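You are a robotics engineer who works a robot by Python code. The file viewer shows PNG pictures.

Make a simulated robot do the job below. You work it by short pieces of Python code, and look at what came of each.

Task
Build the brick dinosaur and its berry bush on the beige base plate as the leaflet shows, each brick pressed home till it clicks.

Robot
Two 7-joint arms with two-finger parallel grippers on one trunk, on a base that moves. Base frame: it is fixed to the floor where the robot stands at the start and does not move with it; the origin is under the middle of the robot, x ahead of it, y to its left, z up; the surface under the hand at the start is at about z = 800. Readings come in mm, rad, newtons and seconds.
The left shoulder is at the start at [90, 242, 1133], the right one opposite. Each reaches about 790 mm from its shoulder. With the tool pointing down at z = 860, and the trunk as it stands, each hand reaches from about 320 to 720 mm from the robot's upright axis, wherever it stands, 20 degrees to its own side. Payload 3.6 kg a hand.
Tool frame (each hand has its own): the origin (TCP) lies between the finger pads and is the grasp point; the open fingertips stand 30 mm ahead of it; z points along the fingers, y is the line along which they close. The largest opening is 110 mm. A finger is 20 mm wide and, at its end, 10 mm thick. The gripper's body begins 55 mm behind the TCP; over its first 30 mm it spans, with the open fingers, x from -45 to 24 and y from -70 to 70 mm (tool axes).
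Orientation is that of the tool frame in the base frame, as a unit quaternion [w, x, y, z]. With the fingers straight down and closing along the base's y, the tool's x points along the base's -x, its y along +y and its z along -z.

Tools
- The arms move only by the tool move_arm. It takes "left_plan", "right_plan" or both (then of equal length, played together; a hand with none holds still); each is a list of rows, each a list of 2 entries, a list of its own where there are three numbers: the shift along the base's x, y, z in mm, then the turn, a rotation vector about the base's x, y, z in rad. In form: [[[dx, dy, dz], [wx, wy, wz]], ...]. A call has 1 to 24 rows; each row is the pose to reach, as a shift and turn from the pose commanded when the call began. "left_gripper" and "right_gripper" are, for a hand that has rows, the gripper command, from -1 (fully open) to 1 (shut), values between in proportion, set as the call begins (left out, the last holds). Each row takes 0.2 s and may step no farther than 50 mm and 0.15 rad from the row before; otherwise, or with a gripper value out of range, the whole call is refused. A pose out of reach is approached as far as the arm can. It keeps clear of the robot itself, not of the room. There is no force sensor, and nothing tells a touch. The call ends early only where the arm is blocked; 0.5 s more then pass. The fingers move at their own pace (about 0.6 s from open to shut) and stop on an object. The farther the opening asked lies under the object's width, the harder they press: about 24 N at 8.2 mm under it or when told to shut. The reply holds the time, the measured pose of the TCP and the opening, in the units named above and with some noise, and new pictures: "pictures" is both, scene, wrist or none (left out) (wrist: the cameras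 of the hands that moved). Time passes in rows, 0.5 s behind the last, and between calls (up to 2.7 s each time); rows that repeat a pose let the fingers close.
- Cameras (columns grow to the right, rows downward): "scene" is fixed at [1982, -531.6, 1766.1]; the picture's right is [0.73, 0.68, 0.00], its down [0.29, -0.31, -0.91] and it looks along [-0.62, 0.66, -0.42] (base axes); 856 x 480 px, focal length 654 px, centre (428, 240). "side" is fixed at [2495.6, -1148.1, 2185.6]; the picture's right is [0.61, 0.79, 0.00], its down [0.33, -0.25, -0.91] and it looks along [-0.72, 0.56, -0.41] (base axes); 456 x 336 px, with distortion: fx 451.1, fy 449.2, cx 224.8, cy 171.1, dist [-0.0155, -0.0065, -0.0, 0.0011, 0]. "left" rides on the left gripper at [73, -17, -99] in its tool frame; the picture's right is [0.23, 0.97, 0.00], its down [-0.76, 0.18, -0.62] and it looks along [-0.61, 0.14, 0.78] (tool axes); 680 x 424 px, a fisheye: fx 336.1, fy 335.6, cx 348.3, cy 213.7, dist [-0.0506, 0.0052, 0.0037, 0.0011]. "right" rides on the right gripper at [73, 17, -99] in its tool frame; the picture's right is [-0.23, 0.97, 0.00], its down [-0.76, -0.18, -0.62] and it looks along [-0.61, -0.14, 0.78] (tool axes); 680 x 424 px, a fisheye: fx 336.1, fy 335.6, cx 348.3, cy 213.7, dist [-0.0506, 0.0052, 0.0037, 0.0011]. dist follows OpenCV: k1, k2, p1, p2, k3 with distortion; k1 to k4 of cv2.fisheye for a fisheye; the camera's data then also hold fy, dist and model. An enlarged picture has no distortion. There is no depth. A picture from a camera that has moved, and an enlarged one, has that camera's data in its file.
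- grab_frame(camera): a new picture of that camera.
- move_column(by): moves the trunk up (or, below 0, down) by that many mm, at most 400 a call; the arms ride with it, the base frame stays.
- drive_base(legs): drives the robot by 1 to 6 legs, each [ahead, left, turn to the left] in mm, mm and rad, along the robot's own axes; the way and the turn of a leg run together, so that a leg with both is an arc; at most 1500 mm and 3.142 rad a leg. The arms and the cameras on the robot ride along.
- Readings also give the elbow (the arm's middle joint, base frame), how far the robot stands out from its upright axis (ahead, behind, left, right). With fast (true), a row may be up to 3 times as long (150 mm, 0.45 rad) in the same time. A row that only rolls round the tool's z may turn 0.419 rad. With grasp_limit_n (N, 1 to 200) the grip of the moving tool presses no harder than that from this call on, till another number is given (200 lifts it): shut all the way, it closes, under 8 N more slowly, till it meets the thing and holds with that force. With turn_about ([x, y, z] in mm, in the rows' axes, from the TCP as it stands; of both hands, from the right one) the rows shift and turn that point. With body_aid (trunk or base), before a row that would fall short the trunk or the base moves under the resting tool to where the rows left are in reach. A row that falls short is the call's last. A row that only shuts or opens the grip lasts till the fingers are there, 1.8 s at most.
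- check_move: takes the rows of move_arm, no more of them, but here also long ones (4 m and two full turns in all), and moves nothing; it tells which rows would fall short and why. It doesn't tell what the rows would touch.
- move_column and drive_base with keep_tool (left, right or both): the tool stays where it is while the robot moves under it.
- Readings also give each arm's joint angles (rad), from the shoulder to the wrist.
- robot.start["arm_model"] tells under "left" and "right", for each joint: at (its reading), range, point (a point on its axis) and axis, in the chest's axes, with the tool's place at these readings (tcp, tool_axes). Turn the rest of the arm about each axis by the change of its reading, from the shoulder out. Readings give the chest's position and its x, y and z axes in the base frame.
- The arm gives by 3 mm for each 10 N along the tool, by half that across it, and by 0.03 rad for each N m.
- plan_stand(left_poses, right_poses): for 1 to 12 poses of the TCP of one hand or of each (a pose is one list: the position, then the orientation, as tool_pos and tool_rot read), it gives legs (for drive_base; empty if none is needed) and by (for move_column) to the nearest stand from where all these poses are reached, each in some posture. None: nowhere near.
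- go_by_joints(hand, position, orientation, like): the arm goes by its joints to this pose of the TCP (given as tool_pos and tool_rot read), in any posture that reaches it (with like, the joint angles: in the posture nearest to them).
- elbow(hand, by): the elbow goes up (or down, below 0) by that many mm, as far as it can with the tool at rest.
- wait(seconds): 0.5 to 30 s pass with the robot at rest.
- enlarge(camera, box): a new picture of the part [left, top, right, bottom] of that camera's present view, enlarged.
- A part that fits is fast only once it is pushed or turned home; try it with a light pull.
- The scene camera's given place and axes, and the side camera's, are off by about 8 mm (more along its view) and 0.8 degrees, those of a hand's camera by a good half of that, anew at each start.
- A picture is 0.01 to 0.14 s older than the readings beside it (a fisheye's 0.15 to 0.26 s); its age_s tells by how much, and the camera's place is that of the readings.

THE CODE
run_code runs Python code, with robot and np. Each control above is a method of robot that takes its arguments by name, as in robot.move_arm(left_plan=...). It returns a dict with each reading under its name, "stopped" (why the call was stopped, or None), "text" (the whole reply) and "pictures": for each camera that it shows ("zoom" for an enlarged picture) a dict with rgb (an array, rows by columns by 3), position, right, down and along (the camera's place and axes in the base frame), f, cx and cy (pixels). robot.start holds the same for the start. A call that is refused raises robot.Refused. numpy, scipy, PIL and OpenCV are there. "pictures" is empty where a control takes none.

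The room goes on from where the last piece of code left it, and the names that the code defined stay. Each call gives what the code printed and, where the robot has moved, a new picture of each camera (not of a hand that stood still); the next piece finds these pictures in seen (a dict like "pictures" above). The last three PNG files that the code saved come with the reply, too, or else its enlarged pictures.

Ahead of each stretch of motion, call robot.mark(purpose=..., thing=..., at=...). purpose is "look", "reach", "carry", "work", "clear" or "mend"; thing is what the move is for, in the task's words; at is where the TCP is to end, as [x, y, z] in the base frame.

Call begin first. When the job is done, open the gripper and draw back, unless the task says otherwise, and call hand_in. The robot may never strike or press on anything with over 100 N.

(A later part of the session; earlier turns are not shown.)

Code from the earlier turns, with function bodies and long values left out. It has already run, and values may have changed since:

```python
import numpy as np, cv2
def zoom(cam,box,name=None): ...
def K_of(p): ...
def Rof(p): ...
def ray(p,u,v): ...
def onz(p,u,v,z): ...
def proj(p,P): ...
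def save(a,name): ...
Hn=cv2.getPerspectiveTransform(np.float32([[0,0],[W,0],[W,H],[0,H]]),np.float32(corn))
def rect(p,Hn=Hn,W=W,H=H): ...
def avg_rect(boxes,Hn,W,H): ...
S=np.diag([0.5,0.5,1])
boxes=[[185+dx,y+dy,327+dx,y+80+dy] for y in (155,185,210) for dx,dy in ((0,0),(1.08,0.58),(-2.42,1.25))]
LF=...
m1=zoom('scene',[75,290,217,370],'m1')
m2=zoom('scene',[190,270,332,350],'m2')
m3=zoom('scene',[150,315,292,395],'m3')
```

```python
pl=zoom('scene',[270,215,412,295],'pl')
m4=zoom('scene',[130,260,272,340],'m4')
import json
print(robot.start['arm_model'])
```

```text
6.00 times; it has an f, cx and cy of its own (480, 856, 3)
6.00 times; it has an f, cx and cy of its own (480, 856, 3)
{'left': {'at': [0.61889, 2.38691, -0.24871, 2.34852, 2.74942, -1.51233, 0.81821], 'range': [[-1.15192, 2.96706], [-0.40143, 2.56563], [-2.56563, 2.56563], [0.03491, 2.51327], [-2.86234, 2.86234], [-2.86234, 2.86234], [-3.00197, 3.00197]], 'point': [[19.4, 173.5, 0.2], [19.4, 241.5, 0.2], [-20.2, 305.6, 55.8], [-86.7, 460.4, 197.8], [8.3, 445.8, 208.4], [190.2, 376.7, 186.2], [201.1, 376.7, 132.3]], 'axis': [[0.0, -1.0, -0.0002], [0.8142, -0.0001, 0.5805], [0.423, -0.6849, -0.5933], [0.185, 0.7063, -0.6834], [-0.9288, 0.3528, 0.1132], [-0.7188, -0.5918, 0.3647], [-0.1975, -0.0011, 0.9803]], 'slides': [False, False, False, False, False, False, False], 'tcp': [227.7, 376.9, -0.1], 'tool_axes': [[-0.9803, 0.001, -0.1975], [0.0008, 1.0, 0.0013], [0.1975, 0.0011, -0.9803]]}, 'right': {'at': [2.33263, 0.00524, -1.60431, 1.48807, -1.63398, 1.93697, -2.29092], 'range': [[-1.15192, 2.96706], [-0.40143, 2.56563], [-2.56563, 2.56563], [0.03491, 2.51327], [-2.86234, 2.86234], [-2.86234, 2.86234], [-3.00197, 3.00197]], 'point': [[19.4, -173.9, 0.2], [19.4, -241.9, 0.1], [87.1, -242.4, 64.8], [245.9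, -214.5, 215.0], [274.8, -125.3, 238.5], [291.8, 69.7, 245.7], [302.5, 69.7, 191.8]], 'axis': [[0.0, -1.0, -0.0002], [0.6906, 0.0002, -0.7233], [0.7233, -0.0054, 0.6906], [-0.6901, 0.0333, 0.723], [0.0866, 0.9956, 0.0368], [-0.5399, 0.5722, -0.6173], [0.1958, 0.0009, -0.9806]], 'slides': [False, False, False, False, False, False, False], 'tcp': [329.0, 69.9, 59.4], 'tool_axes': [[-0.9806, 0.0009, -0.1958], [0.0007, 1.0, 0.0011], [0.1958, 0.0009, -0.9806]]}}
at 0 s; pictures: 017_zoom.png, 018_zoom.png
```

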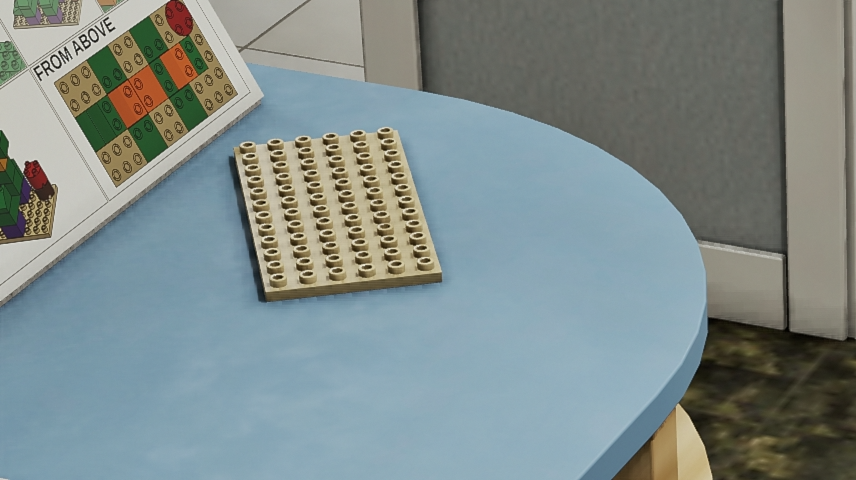

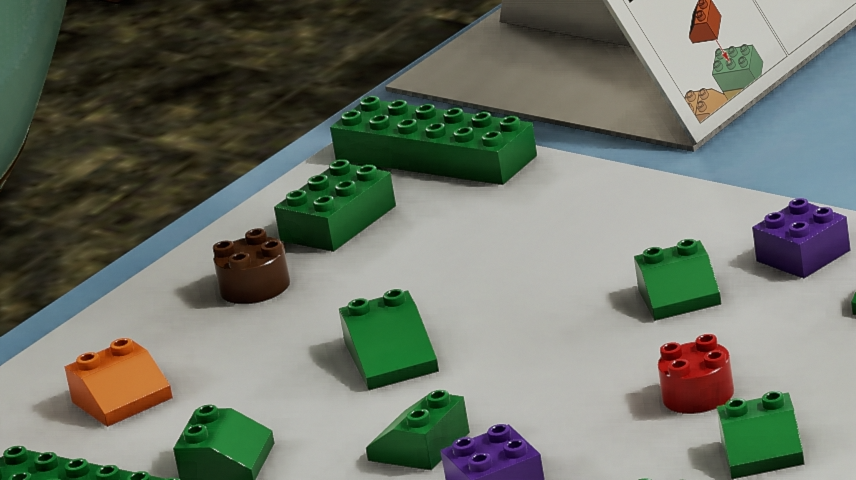

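```python
S0=robot.start['pictures']
def topdown(p,z,x0,x1,y0,y1,s=2.0):
    # picture: up = +x , left = +y
    xs=np.arange(x1,x0,-1/s); ys=np.arange(y1,y0,-1/s)
    X,Y=np.meshgrid(xs,ys,indexing='ij')
    P=np.c_[X.ravel(),Y.ravel(),np.full(X.size,z)]
    uv=proj(p,P).reshape(X.shape+(2,)).astype(np.float32)
    return cv2.remap(p['rgb'],uv[...,0],uv[...,1],cv2.INTER_CUBIC)
def grid(a,x0,x1,y0,y1,s,step=100):
    a=a.copy()
    for x in range(int(np.ceil(x0/step)*step),int(x1),step):
        r=int((x1-x)*s); cv2.line(a,(0,r),(a.shape[1],r),(255,255,0),1); cv2.putText(a,str(x),(2,r-2),0,0.5,(255,0,0),1)
    for y in range(int(np.ceil(y0/step)*step),int(y1),step):
        c=int((y1-y)*s); cv2.line(a,(c,0),(c,a.shape[0]),(255,255,0),1); cv2.putText(a,str(y),(c+2,14),0,0.5,(255,0,0),1)
    return a
B=(100,1000,-400,1100)
big=zoom('scene',[60,150,487,430],'big')
a=grid(topdown(big,800,*B,1),*B,1); save(a,'a.png')
a=grid(topdown(S0['left'],800,*B,1),*B,1); save(a,'b.png')
a=grid(topdown(S0['right'],800,*B,1),*B,1); save(a,'c.png')
for uv in [(266,301),(441,281),(399,131),(234,148)]: print(onz(pl,*uv,803))
```

```text
1.71 times; it has an f, cx and cy of its own (480, 856, 3)
[432.59530386 591.49147958 803.        ]
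[483.10907744 671.07062487 803.        ]
[315.30712888 781.24483426 803.        ]
[263.41260103 700.45198573 803.        ]
at 0 s; pictures: a.png, b.png, c.png
```

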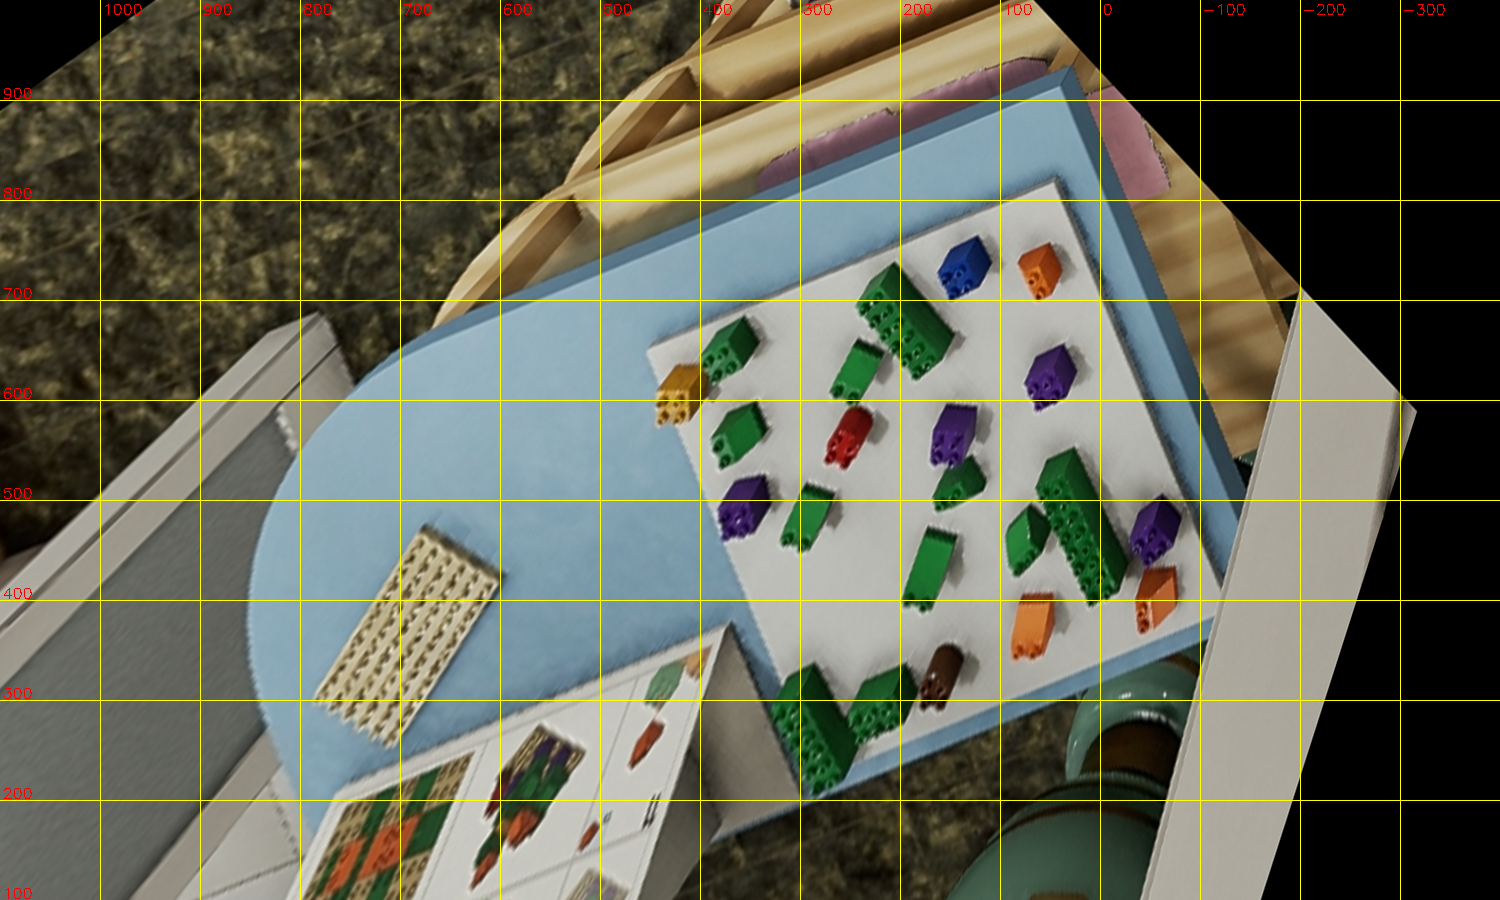

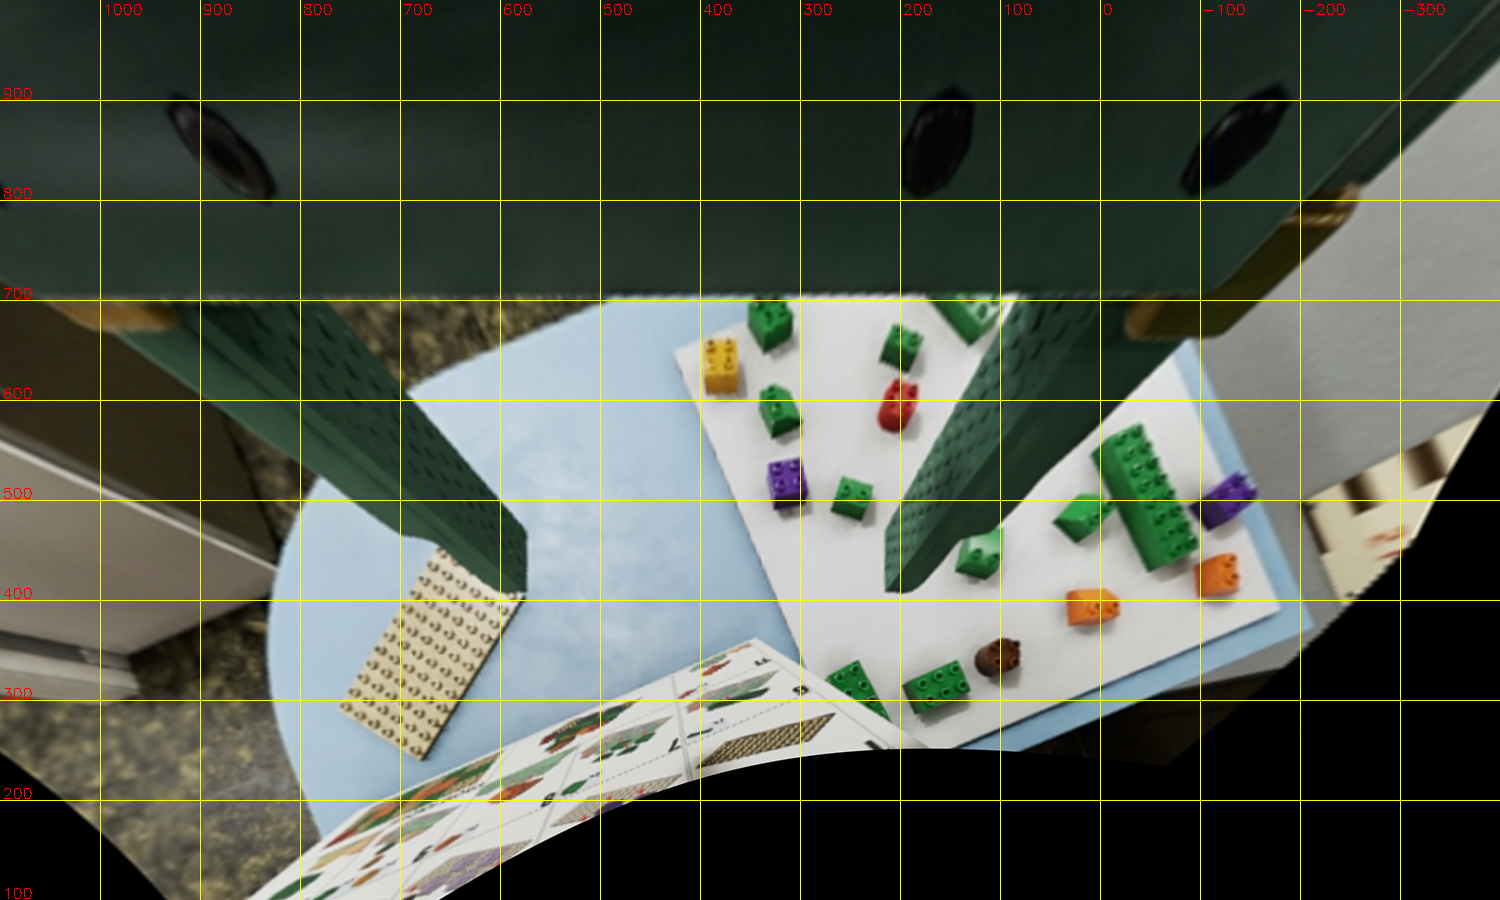

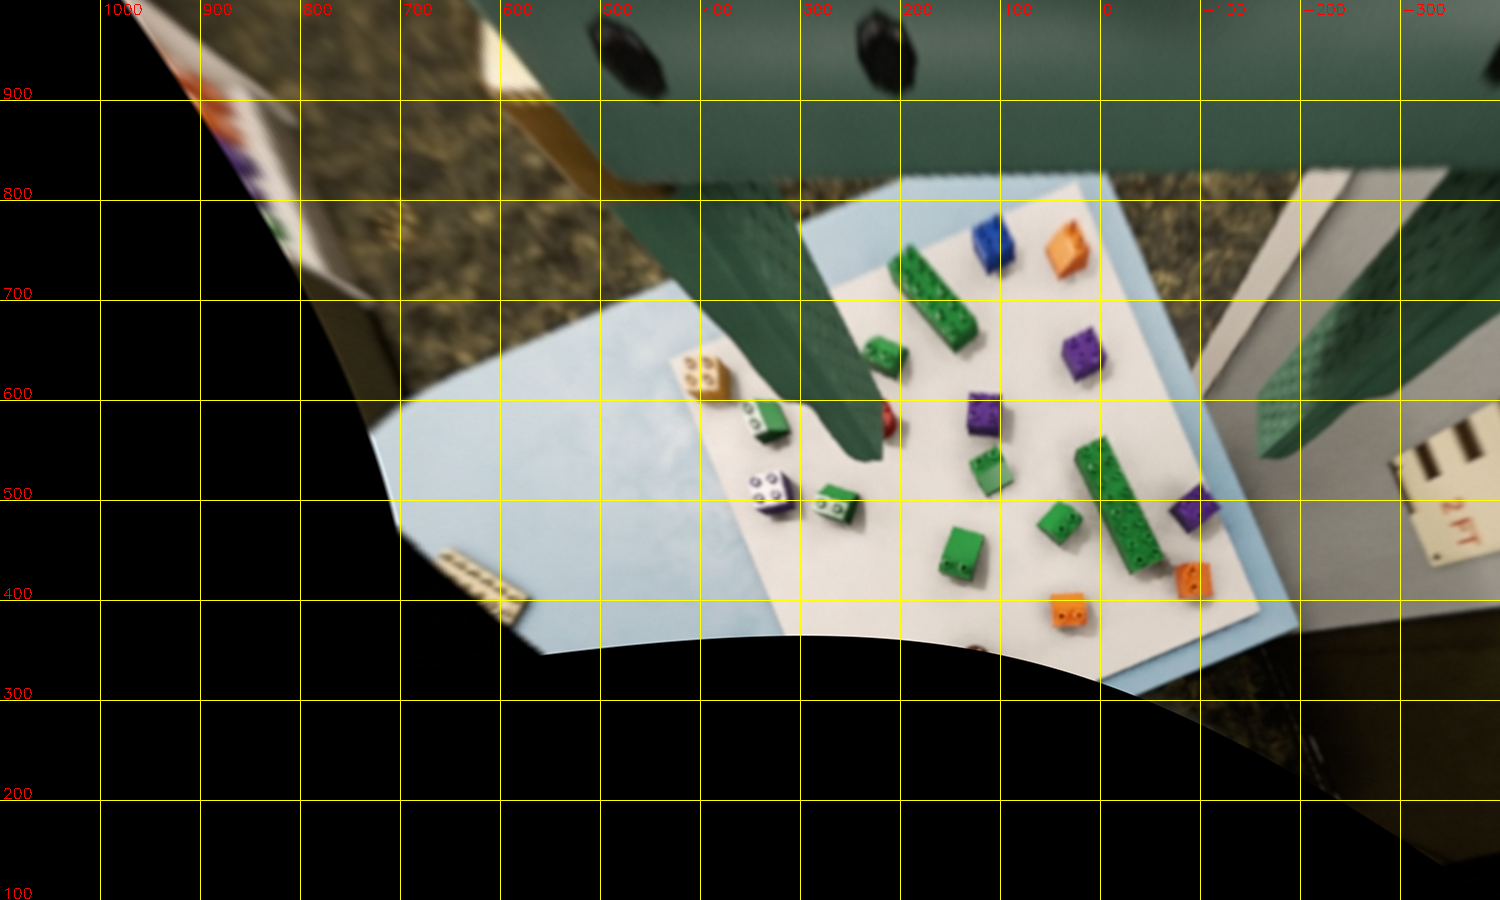

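```python
a1=zoom('left',[460,80,620,200],'L_pl')
a2=zoom('left',[200,160,340,280],'L_b')
a3=zoom('right',[290,20,450,140],'R_b')
for a in (a1,a2,a3): print({k:v for k,v in a.items() if k!='rgb'})
```

```text
2.32 times; it has an f, cx and cy of its own (680, 680, 3)
4.39 times; it has an f, cx and cy of its own (680, 680, 3)
3.57 times; it has an f, cx and cy of its own (680, 680, 3)
{'position': array([ 222.8,  361.2, 1190.3]), 'right': array([-2.260e-01,  9.741e-01,  3.000e-04]), 'down': array([0.7609, 0.1763, 0.6245]), 'along': array([ 0.6083,  0.1414, -0.7811]), 'f': 781.4, 'cx': -271.7, 'cy': 591.0, 'age_s': 0.2}
{'position': array([ 222.8,  361.2, 1190.3]), 'right': array([-2.260e-01,  9.741e-01,  3.000e-04]), 'down': array([0.7609, 0.1763, 0.6245]), 'along': array([ 0.6083,  0.1414, -0.7811]), 'f': 1474.8, 'cx': 716.1, 'cy': 308.5, 'age_s': 0.2}
{'position': array([ 333.1,   85.5, 1228.8]), 'right': array([ 2.290e-01,  9.734e-01, -3.000e-04]), 'down': array([ 0.7617, -0.179 ,  0.6227]), 'along': array([ 0.6062, -0.1428, -0.7825]), 'f': 1198.4, 'cx': 243.0, 'cy': 890.8, 'age_s': 0.236}
at 0 s; pictures: 020_zoom.png, 021_zoom.png, 022_zoom.png
```

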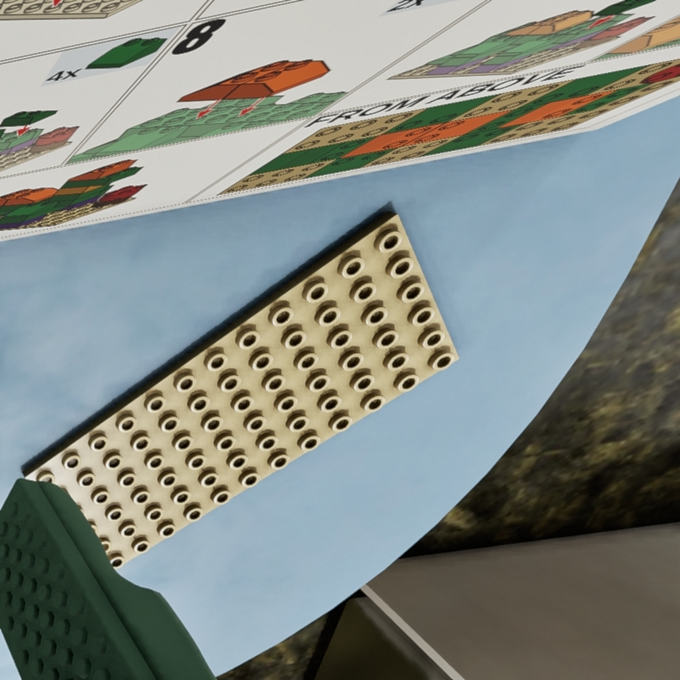

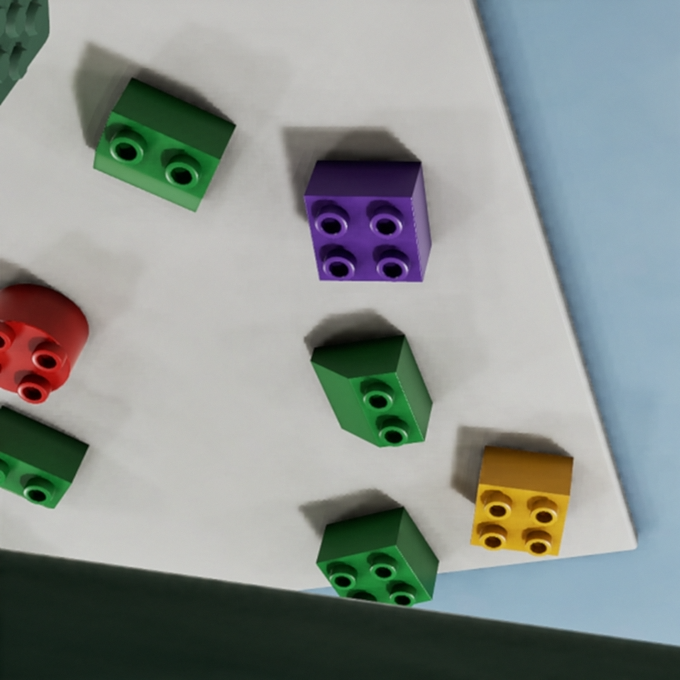

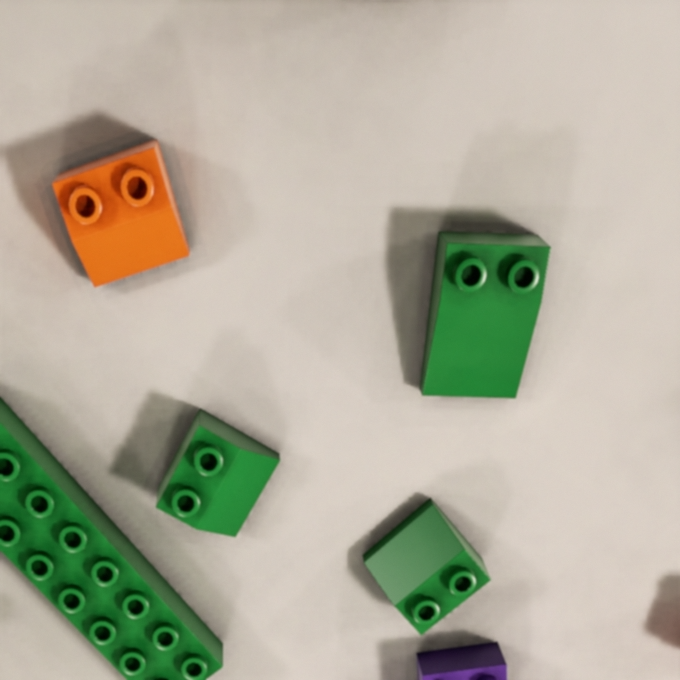

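```python
src = r'''
import numpy as np, cv2
from scipy.spatial.transform import Rotation as Rot
from scipy.ndimage import map_coordinates, gaussian_filter
G=dict(p=16.0,H=19.2,R=4.7,r=3.0,h=4.6,lip=5.0,T=6.0,gap=0.1,Rr=15.9)
def T_(R=None,t=None):
    M=np.eye(4)
    if R is not None: M[:3,:3]=R
    if t is not None: M[:3,3]=t
    return M
def Rz(a): c,s=np.cos(a),np.sin(a); return np.array([[c,-s,0],[s,c,0],[0,0,1.]])
def Txy(x,y,z,a): return T_(Rz(a),[x,y,z])
def T6(v): return T_(Rot.from_rotvec(v[3:6]).as_matrix(),v[:3])
def V6(M): return np.r_[M[:3,3],Rot.from_matrix(M[:3,:3]).as_rotvec()]
def inv(M): return T_(M[:3,:3].T,-M[:3,:3].T@M[:3,3])
def ap(M,P): return np.asarray(P,float)@M[:3,:3].T+M[:3,3]
def yaw_of(M): return np.arctan2(M[1,0],M[0,0])
def camT(p):
    R=np.array([p['right'],p['down'],p['along']],float).T
    U,_,Vt=np.linalg.svd(R); return T_(U@Vt,np.array(p['position'],float))
def pj(p,C,P):
    c=(P-C[:3,3])@C[:3,:3]
    return np.c_[p['f']*c[:,0]/c[:,2]+p['cx']+OFF[0],p.get('fy',p['f'])*c[:,1]/c[:,2]+p['cy']+OFF[1]]
OFF=[-0.5,-0.5]
def studs_of(k,g):
    kind,nx,ny=k; p=g['p']
    xs=[(i-(nx-1)/2)*p for i in range(nx)]
    if kind=='slope': xs=xs[-1:]
    return np.array([(x,(j-(ny-1)/2)*p) for x in xs for j in range(ny)])
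def top_of(k,g): return g['T'] if k[0]=='plate' else g['H']
def profile(k,g):
    kind,nx,ny=k; a=nx*g['p']/2-g['gap']; H=top_of(k,g)
    if kind=='slope': return [(-a,0),(a,0),(a,H),(nx*g['p']/2-g['p'],H),(-a,g['lip'])]
    return [(-a,0),(a,0),(a,H),(-a,H)]
def samples(k,g,nc=16,ds=2.5):
    """points, tangents, type (0 body,1 stud outer,2 stud inner,3 bottom,4 slope crease)"""
    kind,nx,ny=k; P=[];Tn=[];ty=[]
    H=top_of(k,g)
    def seg(a,b,n,t):
        a=np.array(a,float);b=np.array(b,float); s=(np.arange(n)+1.0)/(n+1)
        P.append(a+s[:,None]*(b-a)); d=(b-a)/np.linalg.norm(b-a); Tn.append(np.tile(d,(n,1))); ty.append(np.full(n,t))
    def circ(c,r,z,n,t):
        a=(np.arange(n)+.5)*2*np.pi/n
        P.append(np.c_[c[0]+r*np.cos(a),c[1]+r*np.sin(a),np.full(n,z)]); Tn.append(np.c_[-np.sin(a),np.cos(a),np.zeros(n)]); ty.append(np.full(n,t))
    if kind=='round':
        circ((0,0),g['Rr'],H,48,0); circ((0,0),g['Rr'],0,48,3)
    else:
        b=ny*g['p']/2-g['gap']; pr=profile(k,g); pr0=profile(k,G0)
        for i,(x,z) in enumerate(pr):
            x2,z2=pr[(i+1)%len(pr)]
            L=np.hypot(pr0[i][0]-pr0[(i+1)%len(pr)][0],pr0[i][1]-pr0[(i+1)%len(pr)][1])
            for s in (-1,1): seg((x,s*b,z),(x2,s*b,z2),max(1,int(L/ds)-1),3 if i==0 else 0)
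            seg((x,-b,z),(x,b,z),int(ny*16/ds)-1,3 if i<2 else (4 if (kind=='slope' and i==3) else 0))
    for c in studs_of(k,g):
        circ(c,g['R'],H+g['h'],nc,1); circ(c,g['r'],H+g['h'],nc,2)
    return np.vstack(P),np.vstack(Tn),np.concatenate(ty)
G0=dict(G)
def hit_convex(o,P,N,d):
    # inside: N.x<=d ; segment o->P
    D=P-o; den=D@N.T; num=(d-N@o)[None,:]
    with np.errstate(divide='ignore',invalid='ignore'): t=num/den
    t0=np.where(den<0,t,-np.inf).max(1); t1=np.where(den>0,t,np.inf).min(1)
    return (np.maximum(t0,0)<np.minimum(t1,1))
def hit_cyl(o,P,c,r,z0,z1):
    D=P-o; oc=o[None,:2]-np.atleast_2d(c)   # M,2
    A=(D[:,:2]**2).sum(1)[:,None]+1e-12; Bq=D[:,:2]@oc.T; Cq=(oc**2).sum(1)[None,:]-r*r
    disc=Bq*Bq-A*Cq; s=np.sqrt(np.maximum(disc,0)); a=(-Bq-s)/A; b=(-Bq+s)/A
    dz=np.where(abs(D[:,2])<1e-9,1e-9,D[:,2]); za=(z0-o[2])/dz; zb=(z1-o[2])/dz
    t0=np.maximum(np.maximum(a,np.minimum(za,zb)[:,None]),0); t1=np.minimum(np.minimum(b,np.maximum(za,zb)[:,None]),1)
    return ((disc>0)&(t0<t1)).any(1)
def occl(k,M,o,P,g,e=0.15):
    Mi=inv(M); o=ap(Mi,o); P=ap(Mi,P)
    if k[0]=='box':
        N=np.vstack([np.eye(3),-np.eye(3)]); d=np.r_[k[2],-np.array(k[1])]
        return hit_convex(o,P,N,d)
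    kind,nx,ny=k; H=top_of(k,g)
    if kind=='round': h=hit_cyl(o,P,(0,0),g['Rr']-e,e,H-e)
    else:
        pr=profile(k,g); N=[];d=[]
        for i,(x,z) in enumerate(pr):
            x2,z2=pr[(i+1)%len(pr)]; n=np.array([z2-z,0,-(x2-x)]); n/=np.linalg.norm(n); N.append(n); d.append(n@[x,0,z]-e)
        b=ny*g['p']/2-g['gap']; N+= [[0,1,0],[0,-1,0]]; d+=[b-e,b-e]
        h=hit_convex(o,P,np.array(N,float),np.array(d))
    return h|hit_cyl(o,P,studs_of(k,g),g['R']-e,H-e,H+g['h']-e)
def visible(p,C,P,objs,g,k=None,M=None,marg=6):
    uv=pj(p,C,P); h,w=p['rgb'].shape[:2]
    v=(uv[:,0]>marg)&(uv[:,0]<w-marg)&(uv[:,1]>marg)&(uv[:,1]<h-marg)&(((P-C[:3,3])@C[:3,2])>5)
    o=C[:3,3]
    if 'mask' in p and v.any():
        i=np.where(v)[0]; v[i]=p['mask'][uv[i,1].round().astype(int),uv[i,0].round().astype(int)]
    for kk,MM in objs:
        i=np.where(v)[0]
        if len(i)==0: break
        own=(M is not None and MM is M)
        v[i]=~occl(kk,MM,o,P[i],g,e=0.15 if own else -0.35 if False else 0.15)
    return v
def feat(p,s=0.8):
    key=('F',s)
    if key not in p:
        a=np.sqrt(p['rgb'].astype(np.float32)/255.+0.003)
        p[key]=cv2.GaussianBlur(a,(0,0),s)
    return p[key]
def search(p,uv,n,Rg,s=0.8,thr=0.008):
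    F=feat(p,s); st=0.5; ts=np.arange(-Rg-1,Rg+1+1e-6,st); t=np.c_[-n[:,1],n[:,0]]
    prof=0
    for w in (-1.5,0,1.5):
        X=(uv[:,None,:]+ts[None,:,None]*n[:,None,:]+w*t[:,None,:]).astype(np.float32)
        prof=prof+cv2.remap(F,X[...,0],X[...,1],cv2.INTER_CUBIC,borderMode=cv2.BORDER_REPLICATE)/3
    gr=np.linalg.norm(prof[:,2:]-prof[:,:-2],axis=2)/(2*st); tt=ts[1:-1]
    pk=np.zeros_like(gr,bool); pk[:,1:-1]=(gr[:,1:-1]>=gr[:,2:])&(gr[:,1:-1]>=gr[:,:-2])
    sc=np.where(pk,np.minimum(gr,0.06+0.3*gr)*np.exp(-0.5*(tt/(0.7*Rg))**2),0)
    j=np.clip(sc.argmax(1),1,len(tt)-2); i=np.arange(len(uv))
    a,b,c=gr[i,j-1],gr[i,j],gr[i,j+1]; den=a-2*b+c
    off=np.where(den<-1e-9,0.5*(a-c)/np.where(den<-1e-9,den,-1),0)
    return tt[j]+np.clip(off,-1,1)*st, np.where(sc[i,j]>0,b,0)
def normals(p,C,P,Tn):
    uv=pj(p,C,P); d=pj(p,C,P+0.05*Tn)-uv; L=np.linalg.norm(d,axis=1)+1e-12
    return uv,np.c_[d[:,1],-d[:,0]]/L[:,None]
def fit(x0,build,prior,sched,steps,types=None,verbose=False,nc=16,thr=0.012,sig=0.7):
    """build(x)-> g, [(pic,C,[(k,M,use)])]; prior(x)->residual vector; sched: search ranges in px"""
    x=np.array(x0,float); steps=np.array(steps,float)
    for Rg in sched:
        g,views=build(x); obs=[]; cache={}
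        for vi,(p,C,objs) in enumerate(views):
            oc=[(k,M) for k,M,u in objs]
            for oi,(k,M,u) in enumerate(objs):
                if not u: continue
                if k not in cache: cache[k]=samples(k,g,nc)
                P,Tn,ty=cache[k]; Pw=ap(M,P)
                v=visible(p,C,Pw,oc,g,k,M)
                if types is not None: v&=np.isin(ty,types)
                i=np.where(v)[0]
                if len(i)<3: continue
                uv,n=normals(p,C,Pw[i],Tn[i]@M[:3,:3].T)
                d,gm=search(p,uv,n,Rg,s=0.8 if Rg<7 else 1.4)
                ok=gm>thr*(1 if Rg<7 else .7)
                if ok.sum()<3: continue
                w=np.minimum(gm[ok]/0.04,1)**0.5*np.where(ty[i][ok]==3,0.5,1)*u
                obs.append((vi,oi,i[ok],uv[ok]+d[ok,None]*n[ok],n[ok],w,len(i)))
        def res(x):
            g,views=build(x); c={}; out=[]
            same=all(g[a]==gref[a] for a in g)
            for vi,oi,i,q,n,w,_ in obs:
                p,C,objs=views[vi]; k,M,u=objs[oi]
                if k not in c: c[k]=cache[k][0] if same else samples(k,g,nc)[0]
                out.append(((pj(p,C,ap(M,c[k][i]))-q)*n).sum(1))
            return np.concatenate(out)
        gref=dict(g)
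        if not obs: raise RuntimeError('nothing visible')
        W=np.concatenate([o[5] for o in obs]); r0=res(x); pr0=prior(x)
        J=np.zeros((len(r0),len(x))); Jp=np.zeros((len(pr0),len(x)))
        for j in range(len(x)):
            xx=x.copy(); xx[j]+=steps[j]; J[:,j]=res(xx)-r0; Jp[:,j]=prior(xx)-pr0
        dx=np.zeros(len(x)); c=max(0.8,Rg*0.3)
        for it in range(8):
            r=r0+J@dx; w=W/np.sqrt(1+(r/c)**2)**1.5/(sig*max(1,Rg/3))
            A=np.vstack([J*w[:,None],Jp]); b=np.r_[-r0*w,-pr0]
            AtA=A.T@A; dx=np.linalg.solve(AtA+1e-12*np.eye(len(x)),A.T@b)
        x=x+dx*steps; r=r0+J@dx
        if verbose: print('R',Rg,'n',len(r),'med',np.median(abs(r)).round(3),'inl',(abs(r)<1).mean().round(2))
    info=dict(sd=np.sqrt(np.diag(np.linalg.inv(AtA+1e-12*np.eye(len(x)))))*steps,med=float(np.median(abs(r))),n=len(r),per={})
    s=0
    for vi,oi,i,q,n,w,nv in obs:
        rr=r[s:s+len(i)]; s+=len(i); info['per'][(vi,oi)]=(nv,round(float((abs(rr)<1.2).sum()/nv),2))
    return x,info
def overlay(p,C,objs,g,sc=2,crop=None):
    a=cv2.resize(p['rgb'],None,fx=sc,fy=sc,interpolation=cv2.INTER_CUBIC).copy()
    oc=[(k,M) for k,M,u in objs]
    for k,M,u in objs:
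        if k[0]=='box' or not u: continue
        P,Tn,ty=samples(k,g,16,2.0); Pw=ap(M,P); v=visible(p,C,Pw,oc,g,k,M,marg=1)
        for q in (pj(p,C,Pw[v])+0.5)*sc-0.5: cv2.circle(a,(int(q[0]*16),int(q[1]*16)),14,(255,0,255) if u else (0,255,255),-1,cv2.LINE_AA,4)
    return a
def coarse(p,C,k,M,g,objs=(),rng=15,angs=(0,),st=0.5,s=1.5,types=None):
    """search a shift in the object's xy plane and a yaw; gives best pose and score"""
    F=feat(p,s); gx=cv2.Sobel(F,cv2.CV_32F,1,0)/8; gy=cv2.Sobel(F,cv2.CV_32F,0,1)/8
    Jxx=(gx*gx).sum(2);Jyy=(gy*gy).sum(2);Jxy=(gx*gy).sum(2); nr=Jxx+Jyy+0.012**2
    A=np.dstack([(Jxx-Jyy)/nr,2*Jxy/nr]).astype(np.float32); h,w=nr.shape
    P,Tn,ty=samples(k,g,12,3.0); best=(-9,None)
    d=np.arange(-rng,rng+1e-6,st); DX,DY=[a.ravel() for a in np.meshgrid(d,d)]
    sh=DX[:,None]*M[:3,0]+DY[:,None]*M[:3,1]
    for an in angs:
        M2=M@Txy(0,0,0,an); Pw=ap(M2,P); v=visible(p,C,Pw,[(k,M2)]+list(objs),g,k,M2)
        if types is not None: v&=np.isin(ty,types)
        if v.sum()<10: continue
        uv,n=normals(p,C,Pw[v],Tn[v]@M2[:3,:3].T); e=np.c_[n[:,0]**2-n[:,1]**2,2*n[:,0]*n[:,1]]
        Q=pj(p,C,(Pw[v][None]+sh[:,None]).reshape(-1,3)).round().astype(int)
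        ins=(Q[:,0]>=0)&(Q[:,0]<w)&(Q[:,1]>=0)&(Q[:,1]<h)
        val=(A[np.clip(Q[:,1],0,h-1),np.clip(Q[:,0],0,w-1)]*ins[:,None]).reshape(len(sh),-1,2)
        sc=(val*e[None]).sum(2).mean(1); j=sc.argmax()
        if sc[j]>best[0]:
            M3=M2.copy(); M3[:3,3]+=sh[j]; best=(float(sc[j]),M3)
    return best[1],best[0]
'''
open('vis.py','w').write(src); exec(src,globals())
B=(250,850,-200,500)
a=grid(topdown(big,826,*B,2),*B,2,50); save(a,'a.png')
for i in range(3):
    q=robot.grab_frame(camera='left'); print(q['pictures']['left']['position'],q['pictures']['left']['along'],[k for k in q if k not in('pictures',)])
```

```text
[ 222.8  361.2 1190.3] [ 0.6083  0.1414 -0.7811] ['stopped', 'text', 'taken']
[ 222.8  361.2 1190.3] [ 0.6083  0.1414 -0.7811] ['stopped', 'text', 'taken']
[ 222.8  361.2 1190.3] [ 0.6083  0.1414 -0.7811] ['stopped', 'text', 'taken']
at 0 s; pictures: a.png
```

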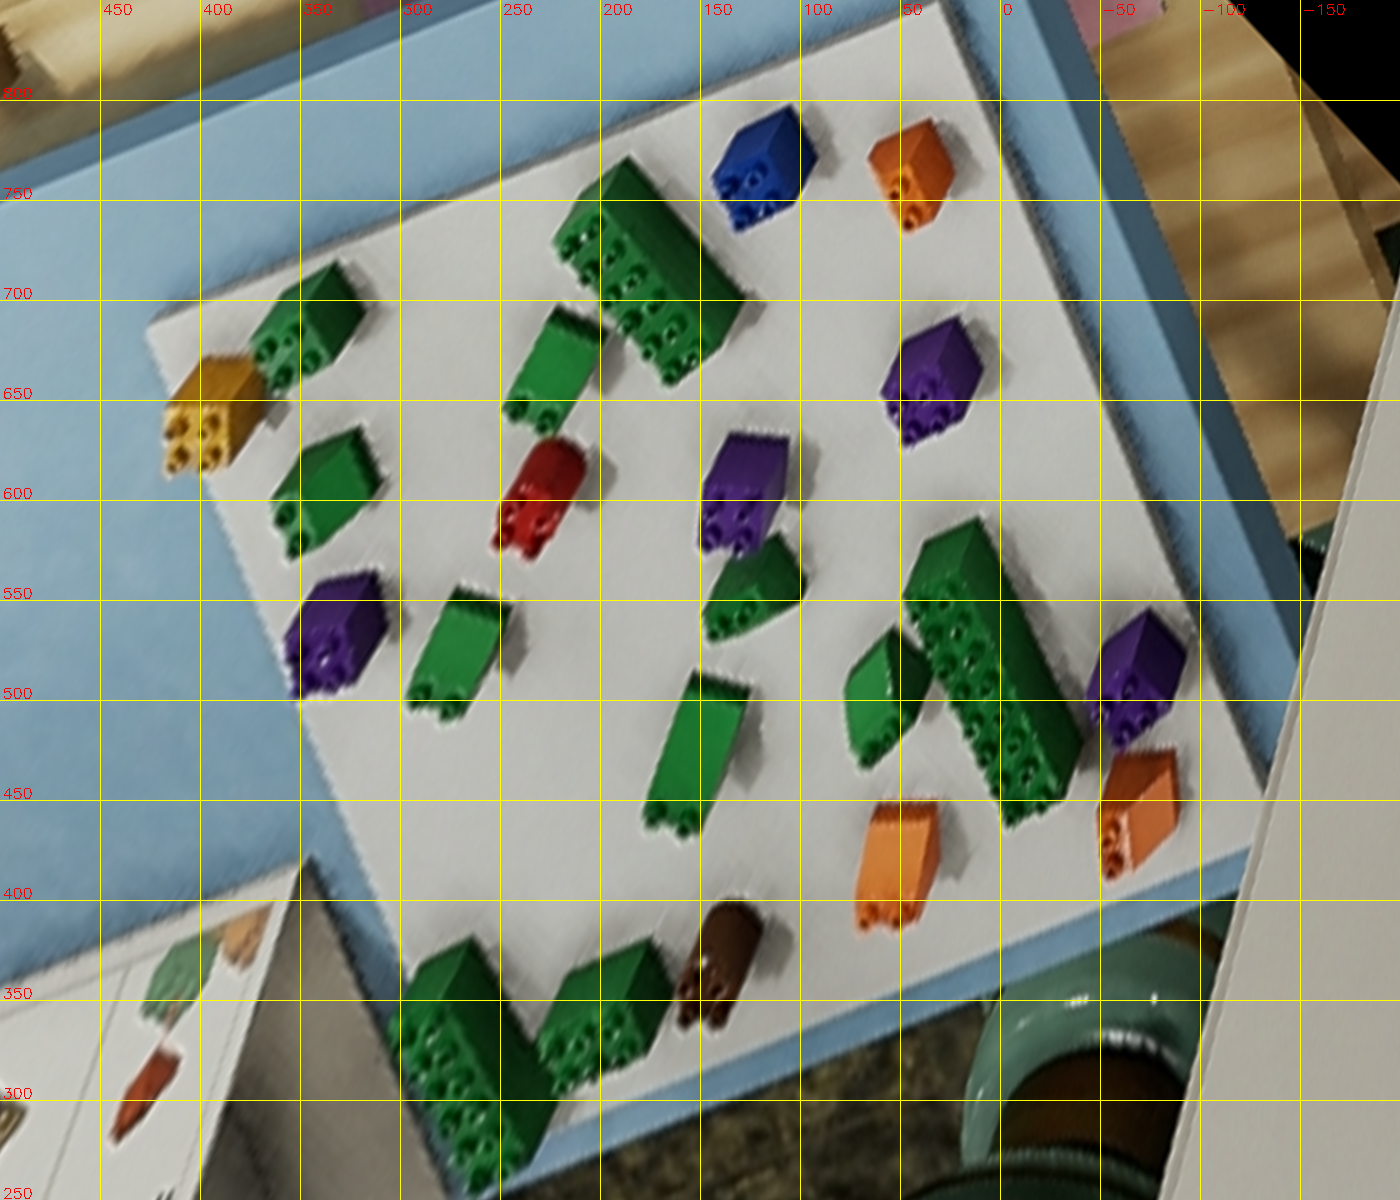

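```python
b22=('brick',2,2); s22=('slope',2,2); rnd=('round',2,2)
picks={
'O1':(s22,m1,[(203,295),(224,309)],(170,350)),
'P1':(b22,m1,[(260,358),(296,360),(277,383),(240,382)]),
'L8':(('brick',8,2),m1,[(344,271),(563,317),(538,337),(319,292)]),
'O2':(s22,m1,[(418,178),(450,163)],(470,220)),
'Gs1':(s22,m1,[(537,230),(526,250)],(595,270)),
'BR':(rnd,m1,[(555,66),(585,53),(599,65),(570,77)]),
'S3':(('slope',3,2),m1,[(688,123),(723,114)],(735,190)),
'Gs2':(s22,m1,[(749,235),(768,216)],(705,255)),
'P2':(b22,m1,[(675,395),(710,402),(685,425),(651,417)]),
'Gs3':(s22,m2,[(293,191),(327,184)],(328,245)),
'P3':(b22,m2,[(438,143),(463,151),(438,166),(414,157)]),
'Gs4':(s22,m2,[(529,191),(559,196)],(520,250)),
'Y':(b22,m2,[(687,175),(709,186),(682,198),(661,188)]),
'G22':(b22,m2,[(651,246),(684,250),(670,269),(636,264)]),
'RD':(rnd,m2,[(311,287),(346,279),(354,294),(320,303)]),
'Gs5':(s22,m2,[(377,344),(413,336)],(408,400)),
'P4':(b22,m2,[(139,370),(154,385),(120,398),(103,383)]),
'L6b':(('brick',6,2),m2,[(282,423),(468,431),(456,452),(272,446)]),
'BL':(b22,m3,[(550,262),(585,269),(564,292),(529,285)]),
'O3':(s22,m3,[(362,354),(398,361)],(400,320)),
'L6a':(('brick',6,2),m4,[(370,101),(510,121),(493,136),(352,115)]),
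'B23':(('brick',3,2),m4,[(340,164),(296,194),(324,201),(368,169)]),
}
KIND={}; POSE={}
zt=803+23.8
for n,v in picks.items():
    k,p,uv=v[:3]; Q=np.array([onz(p,*q,zt) for q in uv])[:,:2]
    if k[0]=='slope':
        d=Q[1]-Q[0]; ex=np.array([d[1],-d[0]])/np.linalg.norm(d); tip=onz(p,*v[3],808 if n!='O3' else zt)[:2]
        if (tip-Q.mean(0))@ex>0: ex=-ex
        c=Q.mean(0)-ex*(k[1]-1)*8
    else:
        ex=(Q[1]-Q[0]+Q[2]-Q[3]); ex/=np.linalg.norm(ex); c=Q.mean(0)
    KIND[n]=k; POSE[n]=np.r_[c,np.arctan2(ex[1],ex[0])]
    print(n,POSE[n].round(2),np.degrees(POSE[n][2]).round(),np.linalg.norm(Q[1]-Q[0]).round(1))
KIND['PL']=('plate',12,6)
Q=np.array([onz(pl,*q,810.6) for q in [(278,277),(247,145),(385,131),(425,260)]])[:,:2]
ex=(Q[1]-Q[0]+Q[2]-Q[3]); POSE['PL']=np.r_[Q.mean(0),np.arctan2(ex[1],ex[0])]; print(POSE['PL'],Q)
a4=zoom('left',[30,70,180,200],'L_c'); a5=zoom('left',[110,10,270,100],'L_d')
a6=zoom('right',[210,30,360,170],'R_c'); a7=zoom('right',[330,130,490,270],'R_d'); a8=zoom('right',[460,60,600,180],'R_e')
save(np.hstack([a4['rgb'],a5['rgb']]),'a.png'); save(np.hstack([a6['rgb'],a7['rgb'],a8['rgb']]),'b.png')
```

```text
O1 [426.05 -62.63   1.66] 95.0 17.3
P1 [493.02 -61.07   0.68] 39.0 15.7
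L8 [4.9752e+02 1.0530e+01 4.4000e-01] 25.0 112.9
O2 [399.89  59.68  -3.03] -174.0 15.9
Gs1 [484.07  66.99  -2.33] -133.0 16.1
BR [350.79 148.65   1.62] 93.0 15.7
S3 [455.21 160.77   2.86] 164.0 15.7
Gs2 [5.3371e+02 1.3096e+02 5.3000e-01] 30.0 15.8
P2 [6.436e+02 4.154e+01 4.300e-01] 25.0 16.7
Gs3 [506.2  280.66   2.75] 157.0 15.8
P3 [5.1636e+02 3.4314e+02 2.1000e-01] 12.0 15.8
Gs4 [587.76 348.57   2.02] 116.0 15.8
Y [6.2766e+02 4.0484e+02 6.0000e-02] 3.0 16.0
G22 [6.7091e+02 3.5808e+02 5.1000e-01] 29.0 16.2
RD [586.35 239.73   1.23] 71.0 15.7
Gs5 [649.41 232.5    2.75] 157.0 15.7
P4 [ 5.8782e+02  1.3697e+02 -9.0000e-02] -5.0 15.5
L6b [6.9971e+02 1.8461e+02 6.8000e-01] 39.0 80.9
BL [7.5162e+02 1.2590e+02 4.5000e-01] 26.0 16.2
O3 [743.83  55.68  -1.1 ] -63.0 16.2
L6a [299.49 273.02   0.48] 27.0 80.0
B23 [323.6  206.57  -1.17] -67.0 31.9
[374.43979292 685.14022993   2.57603222] [[426.94793162 604.72705206]
 [279.16871571 698.40715918]
 [322.48831588 765.31880738]
 [469.15420849 672.1079011 ]]
1.71 times; it has an f, cx and cy of its own (680, 680, 3)
2.35 times; it has an f, cx and cy of its own (680, 680, 3)
3.70 times; it has an f, cx and cy of its own (680, 680, 3)
3.88 times; it has an f, cx and cy of its own (680, 680, 3)
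2.70 times; it has an f, cx and cy of its own (680, 680, 3)
at 0 s; pictures: a.png
```

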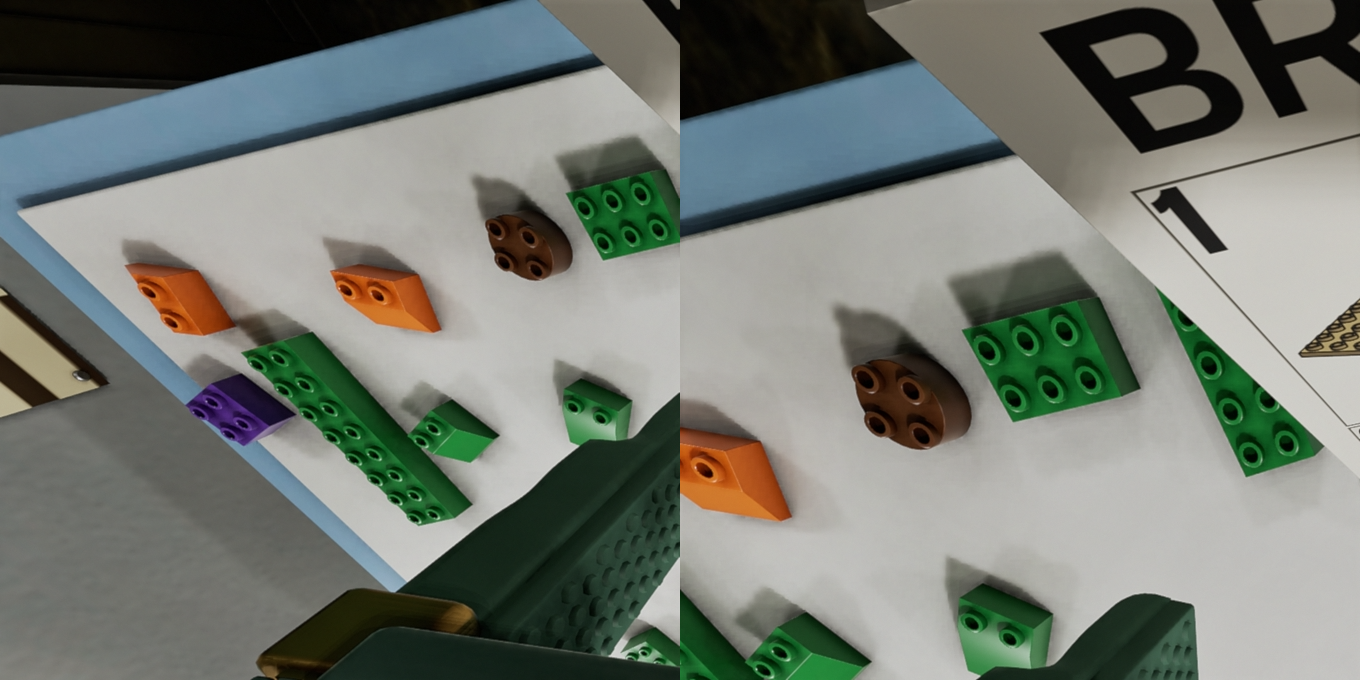

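```python
from scipy.optimize import least_squares
names=list(KIND)
pts=[]
for n,v in picks.items(): pts.append(('scene',v[1],n,None,np.mean(v[2],0)))
for cam,p,d in [('left',a2,{'P3':[(331,223),(385,224),(339,268),(392,268)],'Y':[(498,510),(545,515),(492,540),(538,543)],'Gs3':[(126,151),(181,175)],'Gs4':[(378,400),(394,436)]}),
 ('left',a4,{'O1':[(150,290),(172,322)],'O2':[(345,289),(380,295)],'BR':[(496,229),(528,236),(504,260),(536,269)],'S3':[(576,405),(604,415)]}),
 ('right',a3,{'O2':[(85,205),(136,187)],'S3':[(470,274),(523,275)],'Gs1':[(208,460),(185,502)],'Gs2':[(461,582),(426,611)]})]:
    for n,uv in d.items(): pts.append((cam,p,n,None,np.mean(uv,0)))
pts+=[('left',a1,'PL',(88,40),(389,241)),('left',a1,'PL',(88,-40),(441,359))]
pts+=[('scene',pl,'PL',a,b) for a,b in [((-88,40),(278,277)),((88,40),(247,145)),((88,-40),(385,131)),((-88,-40),(425,260))]]
CI={'scene':0,'left':6,'right':12}
sdc=np.r_[[8]*3,[.014]*3,[4]*3,[.007]*3,[4]*3,[.007]*3]/1.5
def unpack(x):
    D={c:T6(x[i:i+6]) for c,i in CI.items()}
    M={n:Txy(x[20+3*i],x[21+3*i],x[18] if n=='PL' else x[19],x[22+3*i]) for i,n in enumerate(names)}
    return D,M
x0=np.r_[np.zeros(18),800,804,np.concatenate([POSE[n] for n in names])]
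def rs(x):
    D,M=unpack(x); o=[]
    for cam,p,n,loc,uv in pts:
        l=studs_of(KIND[n],G).mean(0) if loc is None else loc
        o.append(pj(p,camT(p)@D[cam],ap(M[n],[[l[0],l[1],top_of(KIND[n],G)+G['h']]]))[0]-uv)
    return np.r_[np.concatenate(o),x[:18]/sdc,(x[18]-800)/10,(x[19]-x[18]-4)/3,(x[22::3]-x0[22::3])/.05]
s=least_squares(rs,x0,x_scale=np.r_[sdc,5,5,np.tile([5,5,.05],len(names))]); xb=s.x
print(s.cost, xb[:20].round(4)); print(abs(s.fun[:2*len(pts)]).max())
D,M=unpack(xb)
objs=[(KIND[n],M[n],1) for n in names]
save(np.hstack([overlay(p,camT(p)@D[c],objs,G,1) for c,p in (('right',a7),('right',a8))]),'a.png')
save(np.hstack([overlay(p,camT(p)@D[c],objs,G,1) for c,p in (('left',a2),('left',a1))]),'b.png')
```

```text
13.231118929939178 [-2.530900e+00 -3.171600e+00 -3.134700e+00  7.000000e-04 -1.260000e-02
 -3.100000e-03 -3.918000e-01 -1.059200e+00  4.398600e+00 -3.200000e-03
  7.400000e-03  2.900000e-03  2.338000e-01  4.022000e-01 -3.483800e+00
  2.000000e-04  6.000000e-04  5.000000e-04  8.010041e+02  8.085862e+02]
2.0302212443965573
at 0 s; pictures: a.png, b.png
```

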